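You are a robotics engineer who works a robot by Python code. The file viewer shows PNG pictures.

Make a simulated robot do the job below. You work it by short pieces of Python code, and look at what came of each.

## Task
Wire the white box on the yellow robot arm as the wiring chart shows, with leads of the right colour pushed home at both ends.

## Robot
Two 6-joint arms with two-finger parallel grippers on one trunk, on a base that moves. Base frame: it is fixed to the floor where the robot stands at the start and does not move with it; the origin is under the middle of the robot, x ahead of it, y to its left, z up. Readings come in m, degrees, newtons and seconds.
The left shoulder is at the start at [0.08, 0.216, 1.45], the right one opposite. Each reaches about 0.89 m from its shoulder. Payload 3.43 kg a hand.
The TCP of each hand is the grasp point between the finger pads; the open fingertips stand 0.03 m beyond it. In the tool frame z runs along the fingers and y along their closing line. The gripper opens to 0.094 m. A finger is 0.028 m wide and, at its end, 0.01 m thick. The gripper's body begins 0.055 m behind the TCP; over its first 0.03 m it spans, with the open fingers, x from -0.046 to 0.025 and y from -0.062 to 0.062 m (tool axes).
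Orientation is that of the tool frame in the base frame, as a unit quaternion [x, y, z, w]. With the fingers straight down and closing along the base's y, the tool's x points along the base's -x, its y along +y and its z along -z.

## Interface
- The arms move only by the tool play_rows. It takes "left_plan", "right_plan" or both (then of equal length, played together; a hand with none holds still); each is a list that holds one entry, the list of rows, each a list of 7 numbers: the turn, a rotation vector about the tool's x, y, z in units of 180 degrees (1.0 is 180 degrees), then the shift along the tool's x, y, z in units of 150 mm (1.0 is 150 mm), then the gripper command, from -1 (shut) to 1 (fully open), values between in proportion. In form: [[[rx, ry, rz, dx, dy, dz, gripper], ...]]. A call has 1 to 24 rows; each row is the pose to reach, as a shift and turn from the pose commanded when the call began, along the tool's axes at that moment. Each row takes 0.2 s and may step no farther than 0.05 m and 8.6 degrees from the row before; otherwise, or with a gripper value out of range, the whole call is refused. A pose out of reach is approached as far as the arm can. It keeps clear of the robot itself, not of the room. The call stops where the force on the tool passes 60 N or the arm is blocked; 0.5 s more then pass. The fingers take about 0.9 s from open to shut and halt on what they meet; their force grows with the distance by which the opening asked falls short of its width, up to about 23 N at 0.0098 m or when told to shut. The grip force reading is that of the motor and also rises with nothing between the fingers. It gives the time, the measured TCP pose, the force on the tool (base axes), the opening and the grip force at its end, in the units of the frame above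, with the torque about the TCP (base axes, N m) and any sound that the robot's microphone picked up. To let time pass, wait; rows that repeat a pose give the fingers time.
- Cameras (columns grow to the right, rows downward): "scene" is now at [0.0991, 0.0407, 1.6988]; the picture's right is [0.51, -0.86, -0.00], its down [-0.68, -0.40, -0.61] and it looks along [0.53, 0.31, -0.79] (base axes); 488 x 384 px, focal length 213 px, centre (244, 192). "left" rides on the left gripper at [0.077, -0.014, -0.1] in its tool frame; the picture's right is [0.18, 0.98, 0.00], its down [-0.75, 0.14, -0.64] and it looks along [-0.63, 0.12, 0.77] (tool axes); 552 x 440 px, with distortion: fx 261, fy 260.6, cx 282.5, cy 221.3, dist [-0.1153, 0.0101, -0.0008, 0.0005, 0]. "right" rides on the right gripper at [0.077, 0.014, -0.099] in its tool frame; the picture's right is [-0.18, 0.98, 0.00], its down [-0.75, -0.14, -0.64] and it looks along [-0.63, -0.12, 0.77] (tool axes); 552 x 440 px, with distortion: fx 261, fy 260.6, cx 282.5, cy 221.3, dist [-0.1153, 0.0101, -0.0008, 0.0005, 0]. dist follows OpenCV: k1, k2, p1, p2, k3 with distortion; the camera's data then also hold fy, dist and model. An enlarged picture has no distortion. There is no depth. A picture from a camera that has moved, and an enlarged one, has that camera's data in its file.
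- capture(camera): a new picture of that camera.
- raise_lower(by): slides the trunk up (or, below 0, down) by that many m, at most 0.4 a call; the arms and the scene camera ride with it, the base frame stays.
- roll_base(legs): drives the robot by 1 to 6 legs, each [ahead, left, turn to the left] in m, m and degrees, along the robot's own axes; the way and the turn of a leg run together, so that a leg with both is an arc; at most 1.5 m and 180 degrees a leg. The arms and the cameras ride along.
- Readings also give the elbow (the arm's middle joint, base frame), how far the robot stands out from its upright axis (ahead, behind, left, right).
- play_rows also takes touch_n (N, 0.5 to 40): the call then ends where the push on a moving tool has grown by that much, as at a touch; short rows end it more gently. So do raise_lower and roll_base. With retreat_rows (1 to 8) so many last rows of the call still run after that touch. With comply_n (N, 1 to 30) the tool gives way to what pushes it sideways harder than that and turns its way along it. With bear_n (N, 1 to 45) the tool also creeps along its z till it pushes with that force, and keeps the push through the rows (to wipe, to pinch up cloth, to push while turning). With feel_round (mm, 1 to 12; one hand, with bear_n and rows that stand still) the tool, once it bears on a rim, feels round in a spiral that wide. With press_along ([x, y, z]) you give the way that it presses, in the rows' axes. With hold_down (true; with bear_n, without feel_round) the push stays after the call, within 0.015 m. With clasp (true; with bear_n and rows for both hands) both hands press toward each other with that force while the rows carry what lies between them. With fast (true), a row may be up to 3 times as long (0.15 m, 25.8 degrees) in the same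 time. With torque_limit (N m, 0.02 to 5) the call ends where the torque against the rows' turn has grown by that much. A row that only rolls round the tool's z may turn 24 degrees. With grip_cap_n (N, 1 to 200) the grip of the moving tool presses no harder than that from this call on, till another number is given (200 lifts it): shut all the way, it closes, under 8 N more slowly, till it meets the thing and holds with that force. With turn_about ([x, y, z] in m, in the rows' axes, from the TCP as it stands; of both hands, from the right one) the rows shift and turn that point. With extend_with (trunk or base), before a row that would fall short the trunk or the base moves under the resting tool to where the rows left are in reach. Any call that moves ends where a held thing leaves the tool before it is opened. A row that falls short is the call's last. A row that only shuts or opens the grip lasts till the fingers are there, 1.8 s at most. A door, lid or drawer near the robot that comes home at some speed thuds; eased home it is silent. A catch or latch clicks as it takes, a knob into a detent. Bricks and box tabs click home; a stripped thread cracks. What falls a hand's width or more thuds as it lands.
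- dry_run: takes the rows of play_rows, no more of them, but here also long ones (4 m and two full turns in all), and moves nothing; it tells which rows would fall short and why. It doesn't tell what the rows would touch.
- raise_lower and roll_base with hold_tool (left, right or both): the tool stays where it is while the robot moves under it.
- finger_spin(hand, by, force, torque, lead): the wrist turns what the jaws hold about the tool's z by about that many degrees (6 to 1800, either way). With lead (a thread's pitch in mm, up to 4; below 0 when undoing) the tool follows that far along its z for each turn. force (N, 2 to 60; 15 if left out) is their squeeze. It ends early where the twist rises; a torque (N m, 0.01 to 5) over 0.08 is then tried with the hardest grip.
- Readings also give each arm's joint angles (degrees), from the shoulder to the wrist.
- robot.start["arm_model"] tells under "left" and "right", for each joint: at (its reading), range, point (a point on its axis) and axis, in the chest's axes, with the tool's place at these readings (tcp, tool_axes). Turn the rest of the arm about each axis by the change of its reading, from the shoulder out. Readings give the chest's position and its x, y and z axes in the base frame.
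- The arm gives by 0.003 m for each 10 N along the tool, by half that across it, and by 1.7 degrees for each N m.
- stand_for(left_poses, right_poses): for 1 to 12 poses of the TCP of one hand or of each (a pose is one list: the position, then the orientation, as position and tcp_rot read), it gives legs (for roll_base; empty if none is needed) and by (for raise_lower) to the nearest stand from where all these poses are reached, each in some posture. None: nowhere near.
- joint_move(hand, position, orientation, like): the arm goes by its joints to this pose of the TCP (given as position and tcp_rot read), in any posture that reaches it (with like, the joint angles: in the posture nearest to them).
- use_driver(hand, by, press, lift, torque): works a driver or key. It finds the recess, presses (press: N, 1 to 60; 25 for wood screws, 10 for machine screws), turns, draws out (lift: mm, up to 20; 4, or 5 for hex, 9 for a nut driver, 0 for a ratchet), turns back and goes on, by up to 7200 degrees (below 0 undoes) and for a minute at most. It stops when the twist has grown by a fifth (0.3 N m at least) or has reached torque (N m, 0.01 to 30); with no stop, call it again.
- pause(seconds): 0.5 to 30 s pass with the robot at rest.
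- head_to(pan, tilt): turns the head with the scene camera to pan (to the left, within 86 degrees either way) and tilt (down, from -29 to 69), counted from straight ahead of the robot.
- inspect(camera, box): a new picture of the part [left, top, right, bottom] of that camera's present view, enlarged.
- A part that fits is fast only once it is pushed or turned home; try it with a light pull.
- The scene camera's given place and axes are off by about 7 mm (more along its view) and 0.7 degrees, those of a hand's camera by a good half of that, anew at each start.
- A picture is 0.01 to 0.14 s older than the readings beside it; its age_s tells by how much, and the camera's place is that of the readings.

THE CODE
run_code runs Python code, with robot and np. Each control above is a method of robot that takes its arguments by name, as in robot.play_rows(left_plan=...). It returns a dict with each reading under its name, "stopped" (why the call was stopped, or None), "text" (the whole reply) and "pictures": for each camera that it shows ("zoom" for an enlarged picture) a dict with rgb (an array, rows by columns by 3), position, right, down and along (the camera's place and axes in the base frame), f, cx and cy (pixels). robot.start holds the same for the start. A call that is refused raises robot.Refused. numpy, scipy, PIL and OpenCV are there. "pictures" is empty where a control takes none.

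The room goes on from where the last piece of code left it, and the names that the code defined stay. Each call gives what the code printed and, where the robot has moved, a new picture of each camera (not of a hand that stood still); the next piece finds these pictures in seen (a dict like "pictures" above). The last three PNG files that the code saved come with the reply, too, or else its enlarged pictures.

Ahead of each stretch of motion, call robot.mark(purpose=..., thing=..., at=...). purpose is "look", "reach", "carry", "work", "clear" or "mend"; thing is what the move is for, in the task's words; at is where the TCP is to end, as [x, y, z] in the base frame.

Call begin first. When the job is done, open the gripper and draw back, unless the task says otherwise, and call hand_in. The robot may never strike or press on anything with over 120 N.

Request:
begin()

```text
The code runs in /workdir/runs/start0.
t: 0.0
left_position: [0.2673, 0.2826, 0.9989]
left_tcp_rot: [0.0, 1.0, 0.0, 0.002]
left_force: [-0.9, 0.2, -0.1]
left_moment: [0.02, 0.03, -0.01]
left_opening: 0.0941
left_gripper_force: 0.0
left_joint angles: [19.8, -22.5, 0.0, 137.9, 0.1, -115.2, -19.7]
left_elbow: [-0.0168, 0.1771, 1.1033]
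right_position: [0.6814, -0.3688, 1.1002]
right_tcp_rot: [0.001, 1.0, 0.0, 0.0]
right_force: [-0.1, -0.2, 0.1]
right_moment: [-0.02, 0.01, -0.01]
right_opening: 0.0939
right_gripper_force: 0.1
right_joint angles: [14.3, 51.0, 0.0, 55.4, 0.0, -106.4, -14.3]
right_elbow: [0.3735, -0.2948, 1.2464]
trunk travel left (down, up): [-0.782, 0.058]
robot x, y, heading: [-0.0006, 0.0038, -0.1]
stands out: [0.727, 0.332, 0.345, 0.431]
chest position: [-0.0002, -0.0006, 1.4506]
chest axes: [[1.0, 0.0, -0.0002], [0.0, 1.0, 0.0], [0.0002, 0.0, 1.0]]
head pan, tilt: [30.6, 52.2]
at 0 s; pictures: scene, right, left
```

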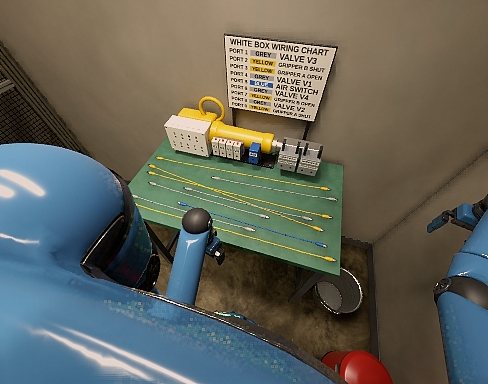

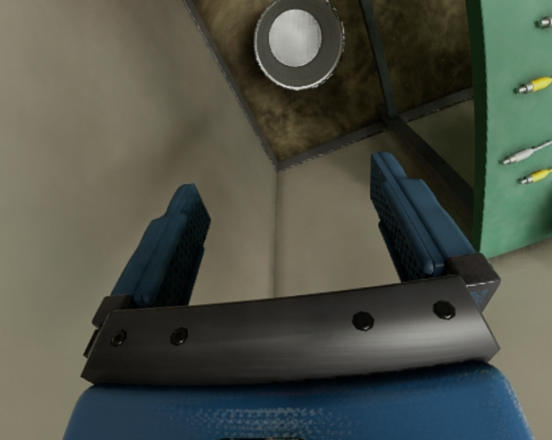

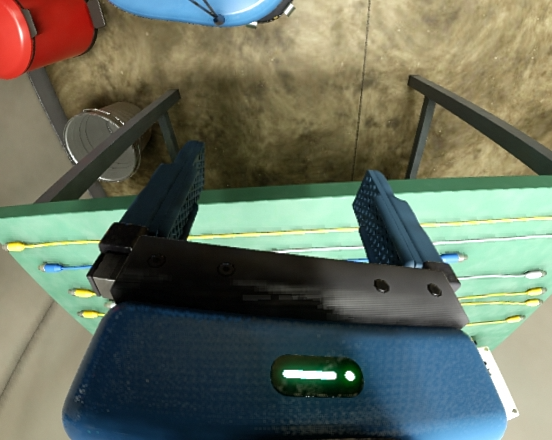

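```python
from PIL import Image
import cv2, json
print({k:v for k,v in robot.start.items() if k not in('pictures','text')})
for c,p in robot.start['pictures'].items(): print(c,{k:v for k,v in p.items() if k!='rgb'})
def save(p,n):
    Image.fromarray(p['rgb']).save(n)
r=robot.inspect(camera='scene',box=[215,25,345,128]); z1=r['pictures']['zoom']; save(z1,'z1.png'); print(z1['rgb'].shape, r['text'])
r=robot.inspect(camera='scene',box=[155,90,255,170]); z2=r['pictures']['zoom']; save(z2,'z2.png')
r=robot.inspect(camera='scene',box=[235,115,335,195]); z3=r['pictures']['zoom']; save(z3,'z3.png')
```

```text
{'stopped': None, 't': 0.0, 'left_position': [0.2673, 0.2826, 0.9989], 'left_tcp_rot': [0.0, 1.0, 0.0, 0.002], 'left_force': [-0.9, 0.2, -0.1], 'left_moment': [0.02, 0.03, -0.01], 'left_opening': 0.0941, 'left_gripper_force': 0.0, 'left_joint angles': [19.8, -22.5, 0.0, 137.9, 0.1, -115.2, -19.7], 'left_elbow': [-0.0168, 0.1771, 1.1033], 'right_position': [0.6814, -0.3688, 1.1002], 'right_tcp_rot': [0.001, 1.0, 0.0, 0.0], 'right_force': [-0.1, -0.2, 0.1], 'right_moment': [-0.02, 0.01, -0.01], 'right_opening': 0.0939, 'right_gripper_force': 0.1, 'right_joint angles': [14.3, 51.0, 0.0, 55.4, 0.0, -106.4, -14.3], 'right_elbow': [0.3735, -0.2948, 1.2464], 'trunk travel left (down, up)': [-0.782, 0.058], 'robot x, y, heading': [-0.0006, 0.0038, -0.1], 'stands out': [0.727, 0.332, 0.345, 0.431], 'chest position': [-0.0002, -0.0006, 1.4506], 'chest axes': [[1.0, 0.0, -0.0002], [0.0, 1.0, 0.0], [0.0002, 0.0, 1.0]], 'head pan, tilt': [30.6, 52.2], 'arm_model': {'left': {'at': [19.81, -22.5, 0.0, 137.93, 0.08, -115.17, -19.74], 'range': [[-107.0, 107.0], [-66.0, 124.0], [0.0, 0.0], [2.0, 147.0], [-164.0, 164.0], [-115.0, 115.0], [-172.0, 172.0]], 'point': [[0.0797, 0.2157, 0.1021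], [0.0797, 0.2157, 0.0002], [0.0406, 0.2016, -0.1002], [-0.0186, 0.1802, -0.3488], [0.0827, 0.2167, -0.3386], [0.2662, 0.2828, -0.2458], [0.2665, 0.2828, -0.3158]], 'axis': [[-0.0002, 0.0, 1.0], [0.3389, -0.9408, 0.0001], [0.0, 0.0, 0.0], [0.3389, -0.9408, 0.0001], [-0.8496, -0.306, -0.4296], [0.3383, -0.941, 0.0014], [-0.0049, -0.0003, 1.0]], 'slides': [False, False, False, False, False, False, False], 'tcp': [0.2672, 0.2829, -0.4508], 'tool_axes': [[-1.0, -0.0005, -0.0049], [-0.0005, 1.0, 0.0003], [0.0049, 0.0003, -1.0]]}, 'right': {'at': [14.33, 50.99, 0.0, 55.42, 0.01, -106.42, -14.32], 'range': [[-107.0, 107.0], [-66.0, 124.0], [0.0, 0.0], [2.0, 147.0], [-164.0, 164.0], [-115.0, 115.0], [-172.0, 172.0]], 'point': [[0.0797, -0.2156, 0.1021], [0.0797, -0.2156, 0.0002], [0.1616, -0.2365, -0.0682], [0.3752, -0.2911, -0.1991], [0.4798, -0.3178, -0.2058], [0.6804, -0.369, -0.1448], [0.6805, -0.369, -0.2148]], 'axis': [[0.0002, 0.0, -1.0], [-0.2475, -0.9689, 0.0], [0.0, 0.0, 0.0], [-0.2475, -0.9689, 0.0], [0.9293, -0.2374, 0.2828], [-0.2474, -0.9689, -0.0001], [0.0002, 0.0001, -1.0]], 'slides': [False, False, False, False, False, False, False], 'tcp': [0.6805, -0.369, -0.3498], 'tool_axes': [[-1.0, 0.0001, -0.0002], [0.0001, 1.0, 0.0001], [0.0002, 0.0001, -1.0]]}}}
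scene {'position': array([0.0991, 0.0407, 1.6988]), 'right': array([ 5.095e-01, -8.605e-01, -1.000e-04]), 'down': array([-0.6799, -0.4025, -0.613 ]), 'along': array([ 0.5274,  0.3124, -0.7901]), 'f': 213.2, 'cx': 244.0, 'cy': 192.0, 'age_s': 0.033}
right {'position': array([ 0.6033, -0.3549,  1.1974]), 'right': array([0.1843, 0.9829, 0.001 ]), 'down': array([ 0.7538, -0.142 ,  0.6415]), 'along': array([ 0.6307, -0.1174, -0.7671]), 'f': 261.0, 'cx': 282.5, 'cy': 221.3, 'fy': 260.6, 'dist': array([-0.1153,  0.0101, -0.0008,  0.0005,  0.    ]), 'model': 'radial', 'age_s': 0.023}
left {'position': array([0.1898, 0.2703, 1.0973]), 'right': array([-1.841e-01,  9.829e-01, -8.000e-04]), 'down': array([0.7516, 0.1413, 0.6443]), 'along': array([ 0.6334,  0.1181, -0.7648]), 'f': 261.0, 'cx': 282.5, 'cy': 221.3, 'fy': 260.6, 'dist': array([-0.1153,  0.0101, -0.0008,  0.0005,  0.    ]), 'model': 'radial', 'age_s': 0.028}
(384, 488, 3) 3.73 times; it has an f, cx and cy of its own
at 0 s; pictures: z1.png, z2.png, z3.png
```

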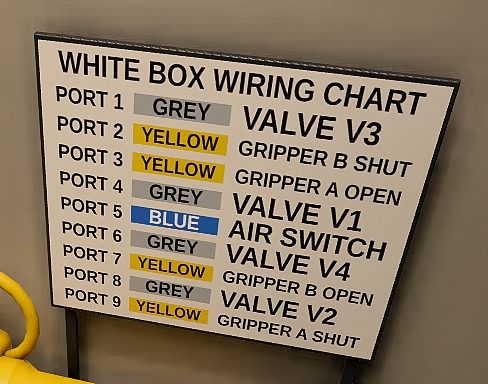

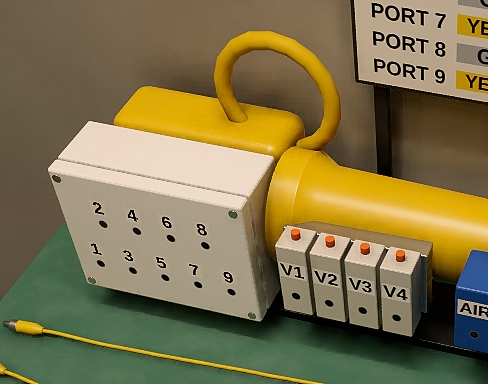

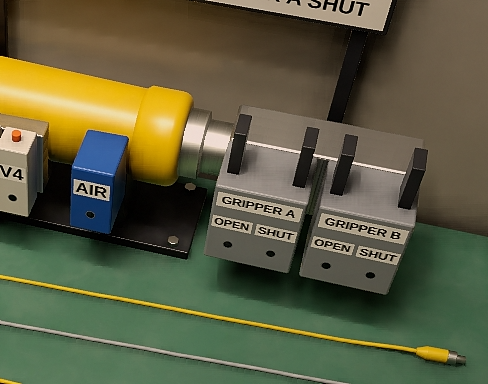

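```python
r=robot.inspect(camera='scene',box=[120,145,240,240]); z4=r['pictures']['zoom']; save(z4,'z4.png')
r=robot.inspect(camera='scene',box=[230,175,350,275]); z5=r['pictures']['zoom']; save(z5,'z5.png')
r=robot.inspect(camera='scene',box=[115,90,355,280]); z6=r['pictures']['zoom']; save(z6,'z6.png')
print({k:v for k,v in z6.items() if k!='rgb'})
```

```text
{'position': array([0.0991, 0.0407, 1.6988]), 'right': array([ 5.095e-01, -8.605e-01, -1.000e-04]), 'down': array([-0.6799, -0.4025, -0.613 ]), 'along': array([ 0.5274,  0.3124, -0.7901]), 'f': 431.0, 'cx': 262.2, 'cy': 206.1, 'age_s': 0.033}
at 0 s; pictures: z4.png, z5.png, z6.png
```

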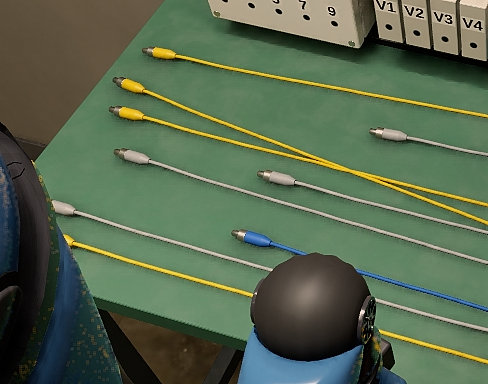

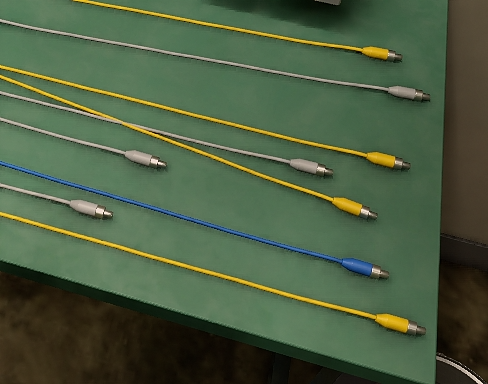

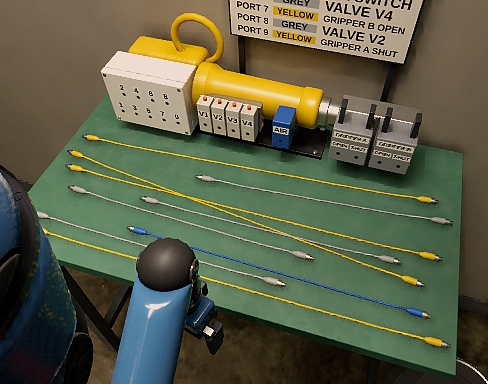

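```python
from scipy.spatial.transform import Rotation as Rot
np.set_printoptions(precision=4,suppress=True,linewidth=160)
def ray(p,u,v):
    if 'dist' in p and p.get('dist') is not None and np.any(p['dist']):
        K=np.array([[p['f'],0,p['cx']],[0,p.get('fy',p['f']),p['cy']],[0,0,1.]])
        x,y=cv2.undistortPointsIter(np.array([[[u,v]]],float),K,np.array(p['dist']),None,None,(3,50,1e-9))[0,0]
    else:
        x=(u-p['cx'])/p['f']; y=(v-p['cy'])/p.get('fy',p['f'])
    d=np.array(p['right'])*x+np.array(p['down'])*y+np.array(p['along'])
    return np.array(p['position'],float),d/np.linalg.norm(d)
def proj(p,X):
    X=np.asarray(X,float); d=X-np.array(p['position'])
    x=d@np.array(p['right']); y=d@np.array(p['down']); z=d@np.array(p['along'])
    x=x/z;y=y/z
    if 'dist' in p and p.get('dist') is not None:
        k1,k2,p1,p2,k3=p['dist']; r2=x*x+y*y; s=1+k1*r2+k2*r2**2+k3*r2**3
        x,y=x*s+2*p1*x*y+p2*(r2+2*x*x), y*s+p1*(r2+2*y*y)+2*p2*x*y
    return np.stack([p['f']*x+p['cx'],p.get('fy',p['f'])*y+p['cy']],-1)
def onplane(p,u,v,n=(0,0,1),d=0.):
    o,r=ray(p,u,v); n=np.array(n,float); t=(d-o@n)/(r@n); return o+t*r
def tri(*obs):
    A=np.zeros((3,3));b=np.zeros(3); R=[]
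    for p,u,v in obs:
        o,d=ray(p,u,v); M=np.eye(3)-np.outer(d,d); A+=M;b+=M@o; R.append((o,M))
    X=np.linalg.solve(A,b); return X,[round(float(np.linalg.norm(M@(X-o)))*1000,1) for o,M in R]
def zoom(cam,box):
    return robot.inspect(camera=cam,box=[int(round(b)) for b in box])['pictures']['zoom']
zr=zoom('right',[440,0,552,200]); save(zr,'zr.png'); print({k:v for k,v in zr.items() if k!='rgb'},zr['rgb'].shape)
zl1=zoom('left',[0,215,130,330]); save(zl1,'zl1.png')
zl2=zoom('left',[422,205,552,340]); save(zl2,'zl2.png')
```

```text
{'position': array([ 0.6033, -0.3549,  1.1974]), 'right': array([0.1843, 0.9829, 0.001 ]), 'down': array([ 0.7538, -0.142 ,  0.6415]), 'along': array([ 0.6307, -0.1174, -0.7671]), 'f': 413.2, 'cx': -93.4, 'cy': 478.1, 'age_s': 0.023} (443, 552, 3)
at 0 s; pictures: zr.png, zl1.png, zl2.png
```

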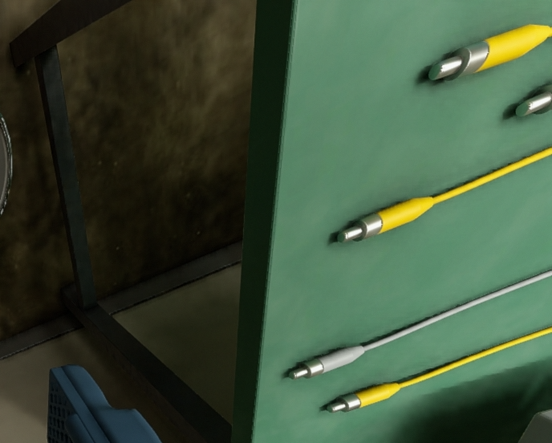

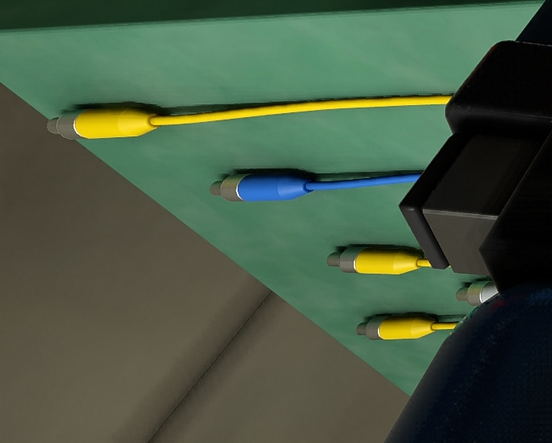

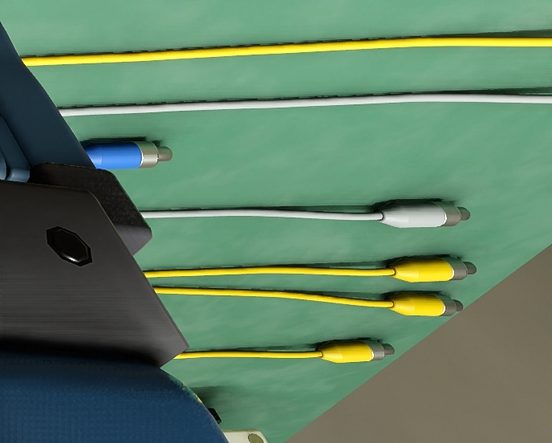

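```python
print('Y1',tri((z5,388,55),(zr,358,401)))
print('G1',tri((z5,415,95),(zr,322,365)))
print('Y2',tri((z5,395,162),(zr,380,222),(zl1,380,328)))
print('Y3',tri((z5,361,210),(zr,487,53),(zl1,355,259)))
print('B',tri((z5,372,270),(zl1,238,187)))
print('Y4',tri((z5,408,326),(zl1,77,124)))
print('B L',tri((z4,248,237),(zl2,141,154)))
print('G L',tri((z4,126,155),(zl2,444,214)))
print('Y L',tri((z4,121,112),(zl2,453,269)))
print('Y L',tri((z4,125,84),(zl2,443,305)))
print('Y L',tri((z4,154,52),(zl2,373,351)))
```

```text
Y1 (array([0.8715, 0.0194, 0.866 ]), [7.6, 7.6])
G1 (array([ 0.8262, -0.0293,  0.8663]), [7.4, 7.4])
Y2 (array([ 0.7158, -0.0388,  0.8601]), [13.3, 4.3, 11.3])
Y3 (array([ 0.6335, -0.0247,  0.861 ]), [13.5, 3.8, 12.0])
B (array([ 0.578 , -0.062 ,  0.8546]), [11.2, 11.2])
Y4 (array([ 0.5351, -0.1121,  0.8574]), [10.7, 10.7])
B L (array([0.4657, 0.6396, 0.7999]), [6.0, 6.0])
G L (array([0.4767, 0.8627, 0.8104]), [9.1, 9.1])
Y L (array([0.5303, 0.9277, 0.8103]), [9.2, 9.2])
Y L (array([0.5727, 0.9638, 0.8106]), [9.5, 9.5])
Y L (array([0.647 , 0.9791, 0.8076]), [7.7, 7.7])
at 0 s; pictures: none, as the robot has not moved
```

```python
# full-resolution mosaic of the scene camera (virtual pinhole picture)
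def mosaic(cam,box,scale=6.0,base=None):
    p0=robot.capture(camera=cam)['pictures'][cam] if base is None else base
    H,W=p0['rgb'].shape[:2]
    l,t,r,b=box
    out=np.zeros((int((b-t)*scale),int((r-l)*scale),3),np.uint8)
    f=p0['f']*scale; cx=(p0['cx']-l)*scale; cy=(p0['cy']-t)*scale
    w=W/scale; h=H/scale
    for y in np.arange(t,b,h-6):
        for x in np.arange(l,r,w-6):
            x0=min(x,W-w); y0=min(y,H-h)
            z=zoom(cam,[x0,y0,min(W,x0+w),min(H,y0+h)])
            s=f/z['f']
            M=np.array([[s,0,cx-s*z['cx']],[0,s,cy-s*z['cy']]])
            im=cv2.warpAffine(z['rgb'],M,out.shape[1::-1],flags=cv2.INTER_CUBIC)
            m=cv2.warpAffine(np.pad(np.ones((z['rgb'].shape[0]-6,z['rgb'].shape[1]-6),np.uint8),3),M,out.shape[1::-1],flags=cv2.INTER_NEAREST)
            out[m>0]=im[m>0]
    q={k:z[k] for k in('position','right','down','along')}; q.update(f=f,cx=cx,cy=cy,rgb=out)
    return q
import time
t0=time.time()
M0=mosaic('scene',[115,90,355,285]); save(M0,'M0.png'); print(time.time()-t0, M0['rgb'].shape)
L0=robot.capture(camera='left')['pictures']['left']; R0=robot.capture(camera='right')['pictures']['right']; S0=robot.capture(camera='scene')['pictures']['scene']
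```

```text
13.043232202529907 (1170, 1440, 3)
at 0 s; pictures: M0.png
```

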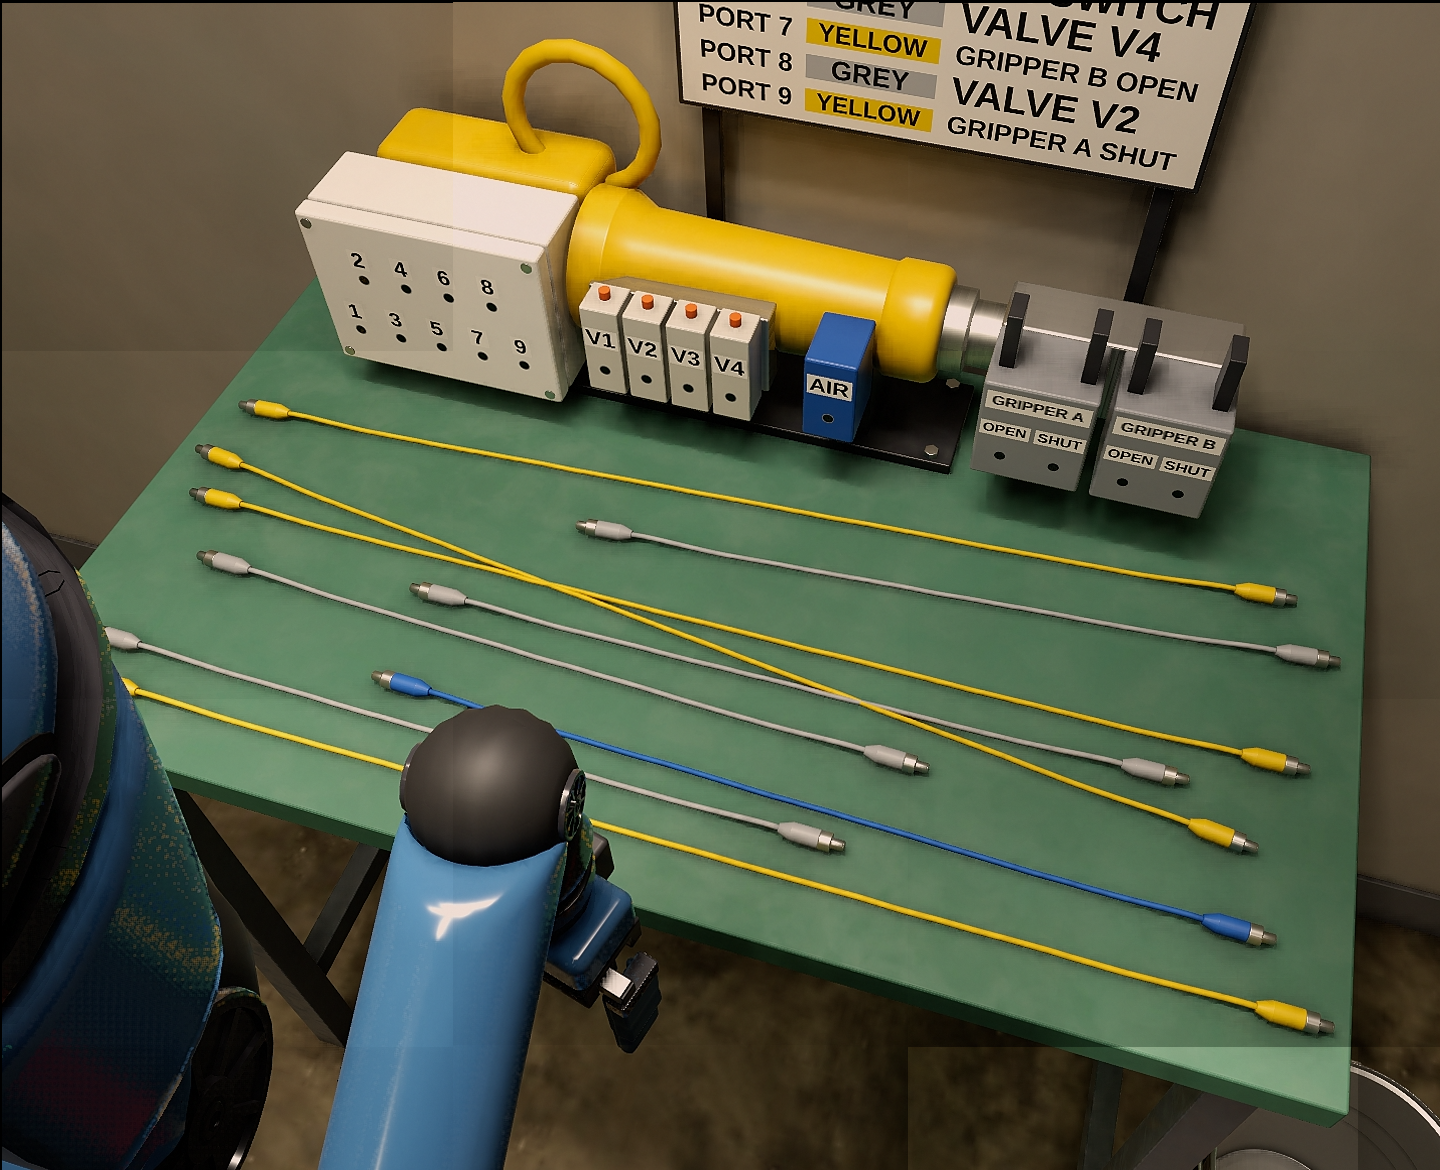

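```python
zt=0.825
cor={'FR':(1347,1113),'BR':(1369,457),'F1':(172,771),'L1':(80,569),'L2':(316,279),'B1':(1242,430)}
for k,v in cor.items(): print(k,onplane(M0,*v,d=zt))
leads={'Y1':((240,405),(1297,601)),'G1':((577,524),(1340,662)),'Y3':((196,450),(1258,849)),'Y2':((190,492),(1310,770)),'G2':((410,588),(1189,780)),'G3':((197,555),(929,769)),'B':((373,676),(1276,940)),'G4':((92,630),(845,847)),'Y4':((85,678),(1334,1028))}
for k,(a,b) in leads.items():
    A=onplane(M0,*a,d=zt+.008);B=onplane(M0,*b,d=zt+.008); print(k,A,B,round(np.linalg.norm(A-B),3),round(np.degrees(np.arctan2(-(A-B)[0],(A-B)[1])),1))
print([onplane(M0,*v,d=zt+.008) for v in[(1334,1028),(1320,1025),(1305,1020),(1256,1006)]])
print([onplane(M0,*v,d=zt+.005) for v in[(950,468),(600,397)]])
```

```text
FR [ 0.5141 -0.155   0.825 ]
BR [ 1.1327 -0.007   0.825 ]
F1 [0.304  0.7138 0.825 ]
L1 [0.4101 0.941  0.825 ]
L2 [0.8225 1.0459 0.825 ]
B1 [1.1067 0.1089 0.825 ]
Y1 [0.6314 0.964  0.833 ] [0.9171 0.001  0.833 ] 1.004 16.5
G1 [0.6729 0.5878 0.833 ] [ 0.8715 -0.0487  0.833 ] 0.667 17.3
Y3 [0.5649 0.9548 0.833 ] [ 0.6684 -0.0434  0.833 ] 1.004 5.9
Y2 [0.5229 0.9189 0.833 ] [ 0.756  -0.0572  0.833 ] 1.003 13.4
G2 [0.5386 0.6688 0.833 ] [0.6991 0.0212 0.833 ] 0.667 13.9
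G3 [0.4713 0.8563 0.833 ] [0.6051 0.1995 0.833 ] 0.67 11.5
B [0.4511 0.6336 0.833 ] [ 0.6045 -0.0767  0.833 ] 0.727 12.2
G4 [0.366  0.8705 0.833 ] [0.5123 0.2236 0.833 ] 0.663 12.7
Y4 [0.3287 0.8364 0.833 ] [ 0.5623 -0.1301  0.833 ] 0.994 13.6
[array([ 0.5623, -0.1301,  0.833 ]), array([ 0.5595, -0.1213,  0.833 ]), array([ 0.5577, -0.1114,  0.833 ]), array([ 0.5501, -0.0794,  0.833 ])]
[array([0.9112, 0.329 , 0.83  ]), array([0.8229, 0.6693, 0.83  ])]
at 0 s; pictures: none, as the robot has not moved
```

```python
a=cv2.resize(M0['rgb'][540:640,440:700],None,fx=4,fy=4,interpolation=cv2.INTER_CUBIC)
b=cv2.resize(M0['rgb'][650:750,730:990],None,fx=4,fy=4,interpolation=cv2.INTER_CUBIC)
Image.fromarray(np.vstack([a,b])).save('c.png')
f1=zoom('left',[110,125,260,290]); save(f1,'f1.png')
f2=zoom('left',[320,150,470,290]); save(f2,'f2.png')
```

```text
at 0 s; pictures: c.png, f1.png, f2.png
```

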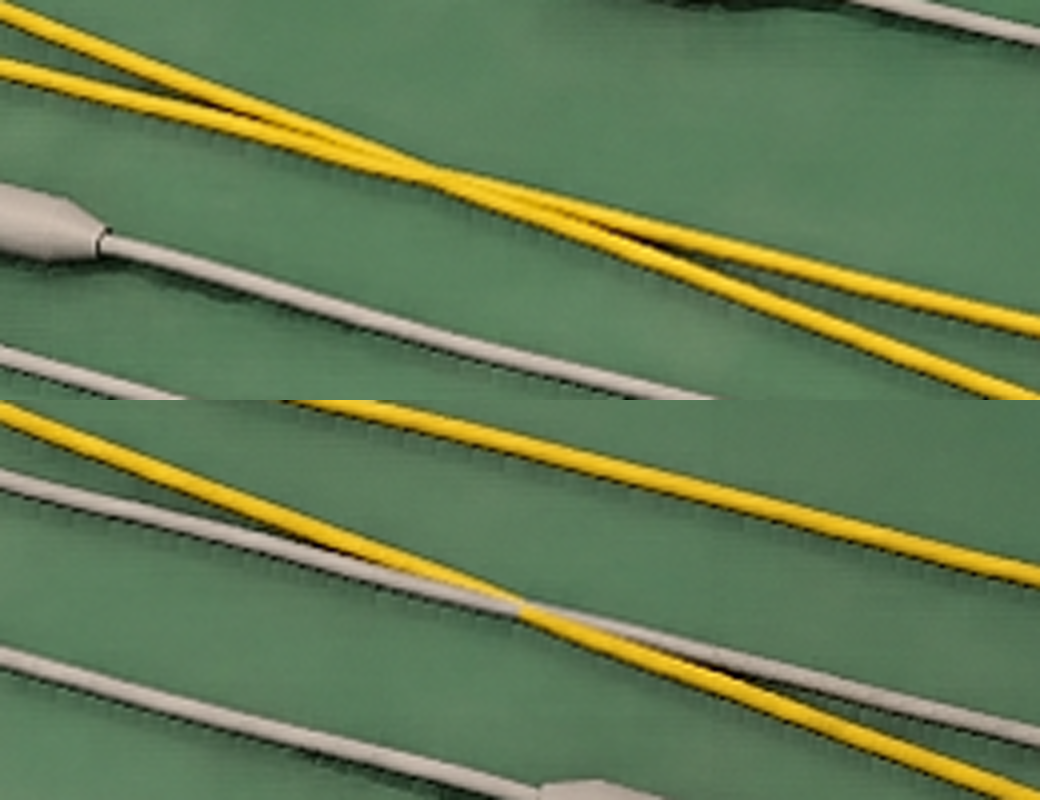

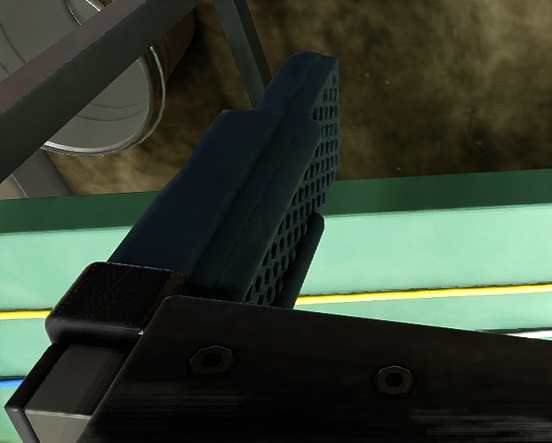

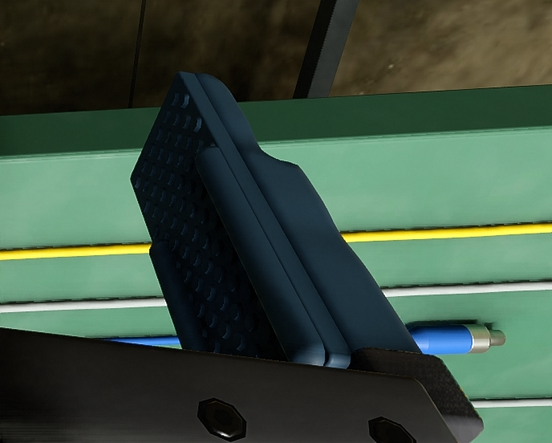

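```python
st=robot.start
def TP(r,h): return np.array(r[h+'_position'],float),Rot.from_quat(r[h+'_tcp_rot']).as_matrix()
def totool(p,r,h):
    P,R=TP(r,h); q=dict(p); q['position']=R.T@(np.array(p['position'])-P)
    for k in('right','down','along'): q[k]=R.T@np.array(p[k])
    return q
f1t=totool(f1,st,'left'); f2t=totool(f2,st,'left')
print({k:f1t[k] for k in('position','right','down','along')})
for uv in[(180,71),(131,181),(203,150),(150,247)]: print(onplane(f2t,*uv,n=(0,1,0),d=.047))
for uv in[(337,57),(339,172),(320,122),(323,215)]: print(onplane(f1t,*uv,n=(0,1,0),d=-.047))
a=np.radians(13.6); U=np.array([np.cos(a),np.sin(a),0]); V=np.array([-np.sin(a),np.cos(a),0]); Z=np.array([0,0,1.])
sock={'1':(361,329),'2':(364,280),'3':(401,338),'4':(406,289),'5':(442,347),'6':(448,298),'7':(483,356),'8':(491,307),'9':(524,365),'V1':(605,371),'V2':(646,379),'V3':(688,388),'V4':(731,397),'AIR':(827,418),'AO':(999,455),'AS':(1053,467),'BO':(1122,482),'BS':(1178,494)}
for uu in(0.91,0.94):
    print(uu)
    for k,v in sock.items():
        X=onplane(M0,*v,n=U,d=uu); print(' ',k,round(X@V,4),round(X[2],4))
```

```text
{'position': array([ 0.0771, -0.0123, -0.0987]), 'right': array([0.1841, 0.9829, 0.0001]), 'down': array([-0.7542,  0.1413, -0.6413]), 'along': array([-0.6303,  0.1181,  0.7673])}
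[0.018  0.047  0.0285]
[-0.0078  0.047   0.0283]
[0.0143 0.047  0.0078]
[-0.0089  0.047   0.0091]
[ 0.0077 -0.047   0.0495]
[-0.0254 -0.047   0.0506]
[-0.0007 -0.047   0.0329]
[-0.0271 -0.047   0.0333]
0.91
  1 0.6749 0.8998
  2 0.6543 0.9616
  3 0.6328 0.8992
  4 0.612 0.9612
  5 0.5901 0.8989
  6 0.5702 0.9608
  7 0.548 0.8986
  8 0.5279 0.9606
  9 0.5063 0.8983
  V1 0.4238 0.9123
  V2 0.3839 0.9131
  V3 0.3436 0.913
  V4 0.3029 0.9131
  AIR 0.2138 0.9123
  AO 0.0601 0.9117
  AS 0.0133 0.911
  BO -0.0455 0.9106
  BS -0.0923 0.9105
0.94
  1 0.6995 0.87
  2 0.6781 0.9341
  3 0.6558 0.8694
  4 0.6342 0.9337
  5 0.6115 0.869
  6 0.5909 0.9332
  7 0.5678 0.8687
  8 0.547 0.9331
  9 0.5246 0.8684
  V1 0.439 0.883
  V2 0.3976 0.8838
  V3 0.3558 0.8837
  V4 0.3136 0.8838
  AIR 0.2212 0.883
  AO 0.0618 0.8823
  AS 0.0132 0.8816
  BO -0.0478 0.8812
  BS -0.0963 0.881
at 0 s; pictures: none, as the robot has not moved
```

```python
from scipy.optimize import least_squares
AM=st['arm_model']; IDX=[0,1,3,4,5,6]
def fk(h,q):
    m=AM[h]; R=np.eye(3); t=np.zeros(3); pts=[]
    for i in range(7):
        p=np.array(m['point'][i]); pts.append(R@p+t)
        if i==2: continue
        ax=np.array(m['axis'][i]); Ri=Rot.from_rotvec(ax/np.linalg.norm(ax)*np.radians(q[i]-m['at'][i])).as_matrix()
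        t=t+R@(p-Ri@p); R=R@Ri
    return R@np.array(m['tcp'])+t, R@np.array(m['tool_axes']).T, pts
def ik(h,P,R,q0=None):
    q0=np.array(q0 if q0 is not None else [0,30,0,90,0,-90,0],float)
    def res(x):
        q=q0.copy(); q[IDX]=x; p,r,_=fk(h,q)
        return np.r_[(p-P)*10,Rot.from_matrix(r@R.T).as_rotvec()]
    s=least_squares(res,q0[IDX],x_scale=50,max_nfev=60); q=q0.copy(); q[IDX]=s.x
    rg=np.array(AM[h]['range']); mar=np.minimum(q-rg[:,0],rg[:,1]-q)[IDX].min()
    return q,np.linalg.norm(s.fun),mar
def Rtool(yaw,tilt):
    # plug points horizontally along yaw; fingers lean that way by tilt from straight down
    y=np.radians(yaw); t=np.radians(tilt); d=np.array([np.cos(y),np.sin(y),0]); l=np.array([-np.sin(y),np.cos(y),0])
    z=d*np.sin(t)-Z*np.cos(t); return np.column_stack([np.cross(l,z),l,z])
poses=[]
for k,(a_,b_) in leads.items():
    A=onplane(M0,*a_,d=zt+.008);B=onplane(M0,*b_,d=zt+.008)
    for h,X,yaw in(('left',A,90),('right',B,-90)):
        R=Rtool(yaw,25); x=np.array([X@U,X@V-np.sign(yaw)*.03,X[2]])-R[:,2]*.03
        poses.append((k,h,x,R)); poses.append((k+'^',h,x+[0,0,.1],R))
for k,v in sock.items():
    X=onplane(M0,*v,n=U,d=.915); R=Rtool(0,25); x=np.array([X@U-.02,X@V,X[2]])-R[:,2]*.03
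    poses.append((k,'left' if k.isdigit() else 'right',x,R))
for u0,v0,hz in[(0.22,0.28,1.30),(0.22,0.28,1.36),(0.25,0.28,1.33),(0.25,0.28,1.38)]:
    out=[];mine=9
    for k,h,x,R in poses:
        q,e,mar=ik(h,x-[u0,v0,hz],R,[0,30,0,90,0,-80,0]); mine=min(mine,fk(h,q)[2][3][2]+hz)
        if e>1e-3 or mar<8 or q[3]<25: out.append((k,h,np.round(q).astype(int).tolist(),round(e,3)))
    print(u0,v0,hz,'elbow min z',round(mine,3)); [print('  ',o) for o in out]
```

```text
0.22 0.28 1.3 elbow min z 0.936
   ('G1', 'left', [-23, 31, 0, 72, -25, -112, 106], np.float64(0.0))
   ('G1^', 'left', [-23, 35, 0, 83, -28, -126, 98], np.float64(0.0))
   ('Y3^', 'left', [20, 30, 0, 92, -25, -111, 59], np.float64(0.0))
   ('Y3^', 'right', [22, 12, 0, 122, -27, -121, 52], np.float64(0.0))
   ('Y2^', 'left', [19, 23, 0, 105, -27, -117, 57], np.float64(0.0))
   ('Y2^', 'right', [22, 24, 0, 104, -26, -115, 55], np.float64(0.0))
   ('G2', 'left', [-15, 9, 0, 106, -28, -118, 92], np.float64(0.0))
   ('G2^', 'left', [-15, 16, 0, 116, -34, -133, 81], np.float64(0.0))
   ('G2', 'right', [12, 8, 0, 106, -26, -108, 69], np.float64(0.0))
   ('G2^', 'right', [12, 15, 0, 117, -30, -123, 60], np.float64(0.0))
   ('G3^', 'left', [15, 13, 0, 121, -29, -123, 57], np.float64(0.0))
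   ('G3', 'right', [-19, 3, 0, 113, -28, -122, 96], np.float64(0.0))
   ('G3^', 'right', [-19, 10, 0, 124, -36, -137, 83], np.float64(0.0))
   ('B', 'left', [-22, -4, 0, 121, -28, -123, 98], np.float64(0.0))
   ('B^', 'left', [-22, 4, 0, 132, -37, -140, 83], np.float64(0.0))
   ('B^', 'right', [29, 4, 0, 132, -25, -121, 44], np.float64(0.0))
   ('G4^', 'left', [27, 2, 0, 135, -26, -122, 46], np.float64(0.0))
   ('G4', 'right', [-33, -6, 0, 123, -27, -128, 108], np.float64(0.0))
   ('G4^', 'right', [-33, 3, 0, 134, -38, -145, 93], np.float64(0.0))
   ('Y4^', 'left', [27, -5, 0, 143, -27, -123, 45], np.float64(0.0))
   ('Y4^', 'right', [42, 2, 0, 135, -21, -118, 35], np.float64(0.0))
0.22 0.28 1.36 elbow min z 0.996
   ('Y1', 'right', [14, 57, 0, 12, -27, -65, 86], np.float64(0.013))
   ('G1^', 'left', [-23, 32, 0, 77, -26, -118, 103], np.float64(0.0))
   ('Y3^', 'right', [22, 7, 0, 116, -25, -111, 57], np.float64(0.0))
   ('Y2^', 'left', [19, 19, 0, 99, -25, -108, 61], np.float64(0.0))
   ('G2', 'left', [-15, 6, 0, 98, -26, -109, 97], np.float64(0.0))
   ('G2^', 'left', [-15, 11, 0, 111, -30, -125, 88], np.float64(0.0))
   ('G2^', 'right', [12, 11, 0, 111, -27, -114, 66], np.float64(0.0))
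   ('G3^', 'left', [15, 8, 0, 115, -26, -113, 62], np.float64(0.0))
   ('G3', 'right', [-19, 0, 0, 105, -25, -112, 101], np.float64(0.0))
   ('G3^', 'right', [-19, 5, 0, 118, -30, -128, 91], np.float64(0.0))
   ('B', 'left', [-22, -7, 0, 112, -25, -113, 103], np.float64(0.0))
   ('B^', 'left', [-22, -2, 0, 126, -31, -130, 93], np.float64(0.0))
   ('B^', 'right', [29, -2, 0, 126, -23, -110, 50], np.float64(0.0))
   ('G4^', 'left', [27, -4, 0, 129, -24, -111, 51], np.float64(0.0))
   ('G4', 'right', [-33, -9, 0, 114, -24, -118, 114], np.float64(0.0))
   ('G4^', 'right', [-33, -3, 0, 128, -30, -135, 103], np.float64(0.0))
   ('Y4^', 'left', [27, -12, 0, 136, -24, -110, 52], np.float64(0.0))
0.25 0.28 1.33 elbow min z 0.966
   ('G1', 'left', [-25, 26, 0, 76, -24, -111, 108], np.float64(0.0))
   ('G1^', 'left', [-25, 29, 0, 88, -28, -125, 100], np.float64(0.0))
   ('Y3^', 'left', [21, 24, 0, 96, -25, -109, 58], np.float64(0.0))
   ('Y3^', 'right', [23, 5, 0, 124, -26, -117, 52], np.float64(0.0))
   ('Y2^', 'left', [20, 17, 0, 108, -26, -114, 57], np.float64(0.0))
   ('Y2^', 'right', [23, 17, 0, 107, -25, -112, 55], np.float64(0.0))
   ('G2', 'left', [-16, 3, 0, 108, -27, -115, 96], np.float64(0.0))
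   ('G2^', 'left', [-16, 9, 0, 119, -32, -131, 85], np.float64(0.0))
   ('G2^', 'right', [13, 9, 0, 120, -28, -119, 61], np.float64(0.0))
   ('G3^', 'left', [16, 6, 0, 123, -28, -119, 58], np.float64(0.0))
   ('G3', 'right', [-21, -3, 0, 114, -27, -118, 100], np.float64(0.0))
   ('G3^', 'right', [-21, 4, 0, 126, -33, -134, 88], np.float64(0.0))
   ('B', 'left', [-24, -10, 0, 121, -26, -119, 103], np.float64(0.0))
   ('B^', 'left', [-24, -3, 0, 134, -34, -136, 90], np.float64(0.0))
   ('B^', 'right', [32, -3, 0, 134, -23, -115, 45], np.float64(0.0))
   ('G4^', 'left', [30, -5, 0, 136, -24, -116, 46], np.float64(0.0))
   ('G4', 'right', [-36, -12, 0, 122, -24, -124, 115], np.float64(0.0))
   ('G4^', 'right', [-36, -4, 0, 135, -33, -141, 102], np.float64(0.0))
   ('Y4^', 'left', [31, -14, 0, 144, -24, -115, 46], np.float64(0.0))
   ('Y4^', 'right', [46, -5, 0, 136, -18, -111, 34], np.float64(0.0))
0.25 0.28 1.38 elbow min z 1.016
   ('G1^', 'left', [-25, 27, 0, 83, -26, -118, 104], np.float64(0.0))
   ('Y3^', 'right', [23, 1, 0, 119, -24, -108, 57], np.float64(0.0))
   ('G2', 'left', [-16, 2, 0, 100, -25, -107, 100], np.float64(0.0))
   ('G2^', 'left', [-16, 5, 0, 114, -29, -123, 91], np.float64(0.0))
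   ('G2^', 'right', [13, 5, 0, 114, -26, -111, 66], np.float64(0.0))
   ('G3^', 'left', [16, 2, 0, 118, -26, -110, 63], np.float64(0.0))
   ('G3', 'right', [-21, -5, 0, 107, -25, -110, 104], np.float64(0.0))
   ('G3^', 'right', [-21, 0, 0, 121, -29, -126, 95], np.float64(0.0))
   ('B', 'left', [-24, -12, 0, 113, -24, -111, 107], np.float64(0.0))
   ('B^', 'left', [-24, -7, 0, 128, -29, -128, 97], np.float64(0.0))
   ('G4', 'right', [-36, -13, 0, 114, -22, -115, 119], np.float64(0.0))
   ('G4^', 'right', [-36, -9, 0, 129, -28, -133, 110], np.float64(0.0))
at 0 s; pictures: none, as the robot has not moved
```

```python
def zc(cam,u,v,half=46):
    W,H=(488,384) if cam=='scene' else (552,440)
    hw=half; hh=half*H/W
    u=min(max(u,hw),W-hw); v=min(max(v,hh),H-hh)
    return zoom(cam,[u-hw,v-hh,u+hw,v+hh])
FZ={'l-':zc('left',195,172,50),'l+':zc('left',368,200,50),'r-':zc('right',200,212,50),'r+':zc('right',380,183,50)}
def grid(ps,name,cols=2):
    h=max(p['rgb'].shape[0] for p in ps); w=max(p['rgb'].shape[1] for p in ps); rows=(len(ps)+cols-1)//cols
    out=np.zeros((rows*h,cols*w,3),np.uint8)
    for i,p in enumerate(ps):
        a=p['rgb']; out[(i//cols)*h:(i//cols)*h+a.shape[0],(i%cols)*w:(i%cols)*w+a.shape[1]]=a
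    Image.fromarray(out).save(name); return h,w
def gam(p,g=.6):
    q=dict(p); q['rgb']=(255*(p['rgb']/255.)**g).astype(np.uint8); return q
print(grid([gam(p) for p in FZ.values()],'fz.png'))
for k,p in FZ.items(): print(k,p['f'],p['cx'],p['cy'],p['rgb'].shape,p['position'])
```

```text
(443, 552)
l- 1346.6 745.7 487.6 (443, 552, 3) [0.1898 0.2703 1.0973]
l+ 1367.8 -186.4 337.4 (443, 552, 3) [0.1898 0.2703 1.0973]
r- 1374.0 723.4 272.2 (443, 552, 3) [ 0.6033 -0.3549  1.1974]
r+ 1340.7 -244.7 427.9 (443, 552, 3) [ 0.6033 -0.3549  1.1974]
at 0 s; pictures: fz.png
```

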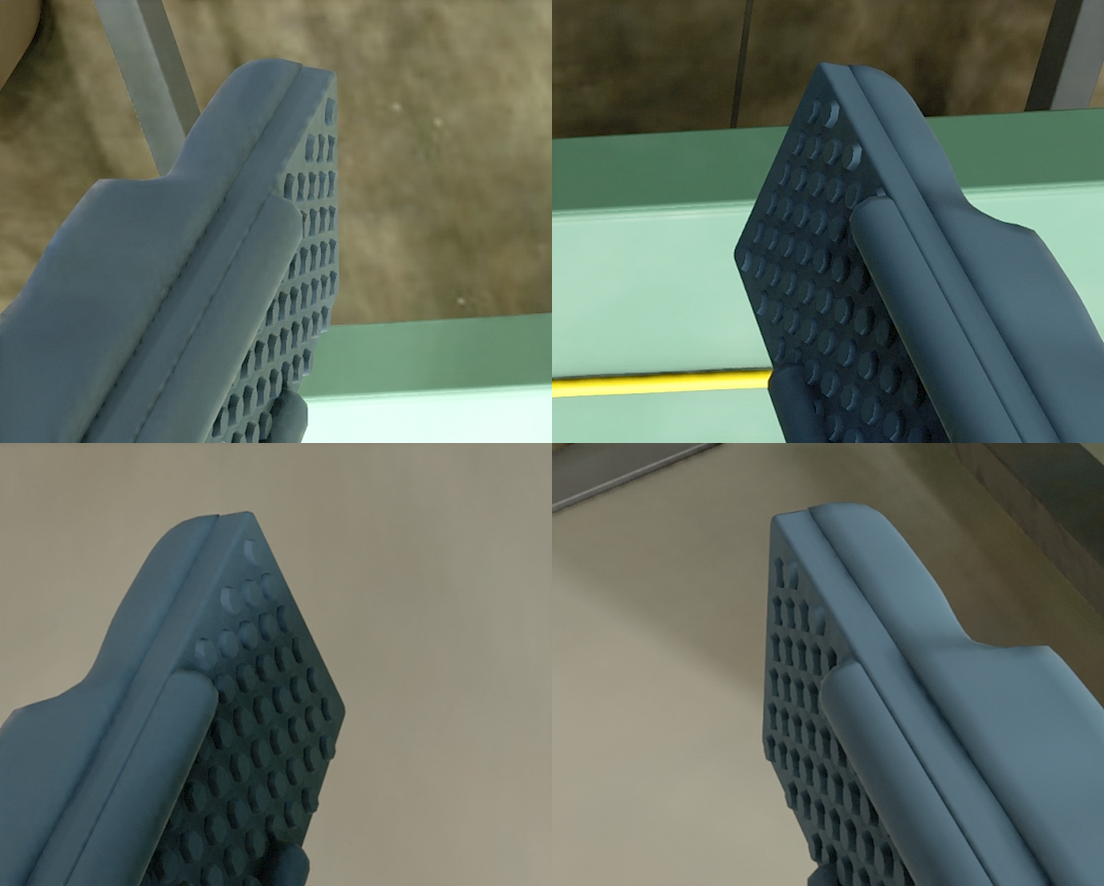

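```python
def camR(p):
    M=np.column_stack([p['right'],p['down'],p['along']]); u,s,vt=np.linalg.svd(M); return u@vt
NOM={}
for h,p in(('left',L0),('right',R0)):
    q=totool(p,st,h); NOM[h]=(q['position'],camR(q)); print(h,q['position'],camR(q).T.round(4).tolist())
def nrm(p,u,v):
    o,d=ray(p,u,v); c=np.array([d@p['right'],d@p['down'],d@p['along']]); return c[:2]/c[2]
FOBS={'left':[(nrm(FZ['l-'],335,71),(1,-1)),(nrm(FZ['l-'],338,291),(-1,-1)),(nrm(FZ['l+'],269,63),(1,1)),(nrm(FZ['l+'],183,255),(-1,1))],
      'right':[(nrm(FZ['r-'],250,69),(1,-1)),(nrm(FZ['r-'],345,268),(-1,-1)),(nrm(FZ['r+'],221,74),(1,1)),(nrm(FZ['r+'],212,302),(-1,1))]}
NP0={'left':np.array([.077,-.014,-.1]),'right':np.array([.077,.014,-.099])}
def fres(x):
    r=[]; w,hy,zz=x[12:15]
    for i,h in enumerate(('left','right')):
        c=NP0[h]+x[6*i:6*i+3]; R=NOM[h][1]@Rot.from_rotvec(x[6*i+3:6*i+6]).as_matrix()
        for n,(sx,sy) in FOBS[h]:
            d=R.T@(np.array([sx*w,sy*hy,zz])-c); r+=list((d[:2]/d[2]-n)/0.0012)
        r+=list(x[6*i:6*i+3]/.003)+list(x[6*i+3:6*i+6]/.006)
    return r+[(w-.0138)/.001,(hy-.047)/.0005,(zz-.03)/.0007]
s=least_squares(fres,np.r_[np.zeros(12),.014,.047,.03],x_scale=1e-3); print(s.x*1000); print(np.round(s.fun,1)); XF=s.x
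```

```text
left [ 0.0771 -0.0123 -0.0987] [[0.1841, 0.9829, 0.0], [-0.7542, 0.1413, -0.6413], [-0.6303, 0.1181, 0.7673]]
right [ 0.0781  0.0137 -0.0972] [[-0.1823, 0.9832, -0.001], [-0.7541, -0.1405, -0.6415], [-0.6309, -0.1162, 0.7671]]
[-0.0798 -1.7728 -5.0743 -2.2205 -0.9219  4.07    0.0501 -0.5121  8.2109  1.2359 -0.7441 -0.0797 13.4397 47.1946 29.8292]
[-0.   0.1 -0.1 -0.4 -0.  -0.1  0.2  0.4 -0.  -0.6 -1.7 -0.4 -0.2  0.7  0.4 -0.3 -0.2  0.3 -0.1 -0.  -0.1 -0.1  0.  -0.2  2.7  0.2 -0.1 -0.  -0.4  0.4 -0.2]
at 0 s; pictures: none, as the robot has not moved
```

```python
from scipy.spatial.transform import Slerp, RotationSpline
from scipy.interpolate import PchipInterpolator
CMD={h:list(TP(st,h)) for h in('left','right')}; GR={'left':.094,'right':.094}; LAST=st; LOG=[]
def g2c(o): return float(np.clip(2*o/.094-1,-1,1))
def W(u,v,z): return U*u+V*v+Z*z
def uvz(X): X=np.asarray(X); return np.stack([X@U,X@V,X[...,2]],-1)
YAW=13.6
def RT(yaw,tilt): return Rtool(YAW+yaw,tilt)
def path(h,wps,n=None,vmax=.04,wmax=7.5,ease=True):
    # wps: list of (P,R,opening); returns dense smooth curve
    Ps=[CMD[h][0]]+[np.array(w[0],float) for w in wps]; Rs=[CMD[h][1]]+[w[1] for w in wps]; gs=[GR[h]]+[w[2] for w in wps]
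    ds=[max(np.linalg.norm(Ps[i+1]-Ps[i])/vmax,np.degrees(Rot.from_matrix(Rs[i].T@Rs[i+1]).magnitude())/wmax,.3) for i in range(len(wps))]
    s=np.r_[0,np.cumsum(ds)]
    Q=uvz(np.array(Ps)); fp=PchipInterpolator(s,Q)
    rv=np.array([Rot.from_matrix(r@Rs[len(Rs)//2].T).as_rotvec() for r in Rs]); fr=PchipInterpolator(s,rv); fg=PchipInterpolator(s,gs)
    def ev(t):
        q=fp(t); return W(*q),Rot.from_rotvec(fr(t)).as_matrix()@Rs[len(Rs)//2],float(fg(t))
    T=np.linspace(0,s[-1],200); E=[ev(t) for t in T]
    dl=[max(np.linalg.norm(E[i+1][0]-E[i][0])/vmax,np.degrees(Rot.from_matrix(E[i][1].T@E[i+1][1]).magnitude())/wmax,1e-6) for i in range(199)]
    L=np.r_[0,np.cumsum(dl)]
    need=int(np.ceil(L[-1]+(1.5 if ease and L[-1]>1 else 0))); need=max(need,1)
    if n is None: return need
    w=np.ones(n)
    if ease and n>=4: w[0]=.5; w[-1]=.35; w[-2]=.7
    c=np.cumsum(w)/w.sum()*L[-1]
    return [ev(np.interp(x,L,T)) for x in c]
def torows(h,seq,base=None):
    P0,R0_=base or CMD[h]
    return [list(map(float,np.r_[Rot.from_matrix(R0_.T@R).as_rotvec()/np.pi,R0_.T@(P-P0)/.15,g2c(g)])) for P,R,g in seq]
def show(r,hs=('left','right')):
    for h in hs:
        P,R=TP(r,h); F=np.array(r[h+'_force'])
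        print(h,'uvz',uvz(P),'err mm',(uvz(P-CMD[h][0])*1000).round(1),'deg',np.degrees(uvz(Rot.from_matrix(R@CMD[h][1].T).as_rotvec())).round(2),'F',uvz(F).round(1),'open',r[h+'_opening'],r[h+'_gripper_force'],'q',np.round(r[h+'_joint angles']).astype(int).tolist())
    print(' t',r['t'],'stopped',r['stopped'],'chest',r['chest position'],{k:v for k,v in r.items() if 'sound' in k or 'hear' in k})
def play(seqs,quiet=False,**kw):
    global LAST
    n=len(next(iter(seqs.values()))); 
    for i in range(0,n,24):
        part={h:s[i:i+24] for h,s in seqs.items()}
        r=robot.play_rows(**{h+'_plan':[torows(h,s)] for h,s in part.items()},**kw); LAST=r; LOG.append(r['text'])
        for h,s in part.items():
            CMD[h]=[s[-1][0],s[-1][1]]; GR[h]=s[-1][2]
        if r['stopped'] or 'bear_n' in kw or 'comply_n' in kw:
            for h in part: CMD[h]=list(TP(r,h))
            if r['stopped']: break
    if not quiet: show(r,list(seqs))
    return r
def go(left=None,right=None,vmax=.04,wmax=7.5,nmin=1,dry=False,hold=0,**kw):
    w={h:x for h,x in(('left',left),('right',right)) if x}
    n=max([path(h,x,None,vmax,wmax) for h,x in w.items()]+[nmin])
    seqs={h:path(h,x,n,vmax,wmax) for h,x in w.items()}
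    seqs={h:s+[s[-1]]*hold for h,s in seqs.items()}
    if dry:
        k=int(np.ceil(n/24)); 
        r=robot.dry_run(**{h+'_plan':[torows(h,s[::-1][::k][::-1][:24])] for h,s in seqs.items()}); print(n,'rows;',r['text']); return seqs
    return play(seqs,**kw)
tgt=[(np.array([.54,-.42,1.06]),Rtool(-25,25),.05)]
go(right=tgt,dry=True)
robot.mark(purpose='reach',thing='first lead',at=tgt[0][0].tolist())
r=go(right=tgt); print(r['text']); print(r.keys())
```

```text
7 rows; every row is in reach
right uvz [ 0.4254 -0.5342  1.0614] err mm [-0.7  1.   1.4] deg [ 0.19 -0.18 -0.14] F [ 0.   0.2 -0.6] open 0.0502 0.0 q [24, 15, 0, 108, 0, -97, 1]
 t 1.8 stopped None chest [-0.0003, -0.0006, 1.4506] {}
t: 1.8
left_position: [0.2675, 0.2827, 0.9987]
left_tcp_rot: [0.0, 1.0, 0.0, 0.002]
left_force: [-0.4, 0.2, -0.8]
left_moment: [0.02, 0.03, 0.0]
left_opening: 0.0941
left_gripper_force: 0.0
left_joint angles: [19.8, -22.5, 0.0, 137.9, 0.1, -115.1, -19.7]
left_elbow: [-0.0168, 0.1771, 1.1033]
right_position: [0.5391, -0.4192, 1.0614]
right_tcp_rot: [0.213, 0.953, -0.045, 0.212]
right_force: [0.0, 0.2, -0.6]
right_moment: [-0.02, 0.01, 0.0]
right_opening: 0.0502
right_gripper_force: 0.0
right_joint angles: [23.8, 14.6, 0.0, 107.6, -0.3, -97.1, 1.2]
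right_elbow: [0.1976, -0.267, 1.109]
right joints allow a turn about the tool's z of: [170.0, -170.0]
trunk travel left (down, up): [-0.782, 0.058]
robot x, y, heading: [-0.0006, 0.0038, -0.1]
stands out: [0.577, 0.332, 0.345, 0.463]
chest position: [-0.0003, -0.0006, 1.4506]
chest axes: [[1.0, 0.0, -0.0002], [0.0, 1.0, 0.0], [0.0002, 0.0, 1.0]]
head pan, tilt: [30.6, 52.2]
dict_keys(['stopped', 'text', 't', 'left_position', 'left_tcp_rot', 'left_force', 'left_moment', 'left_opening', 'left_gripper_force', 'left_joint angles', 'left_elbow', 'right_position', 'right_tcp_rot', 'right_force', 'right_moment', 'right_opening', 'right_gripper_force', 'right_joint angles', 'right_elbow', "right joints allow a turn about the tool's z of", 'trunk travel left (down, up)', 'robot x, y, heading', 'stands out', 'chest position', 'chest axes', 'head pan, tilt', 'pictures'])
at 2 s; pictures: scene, right
```

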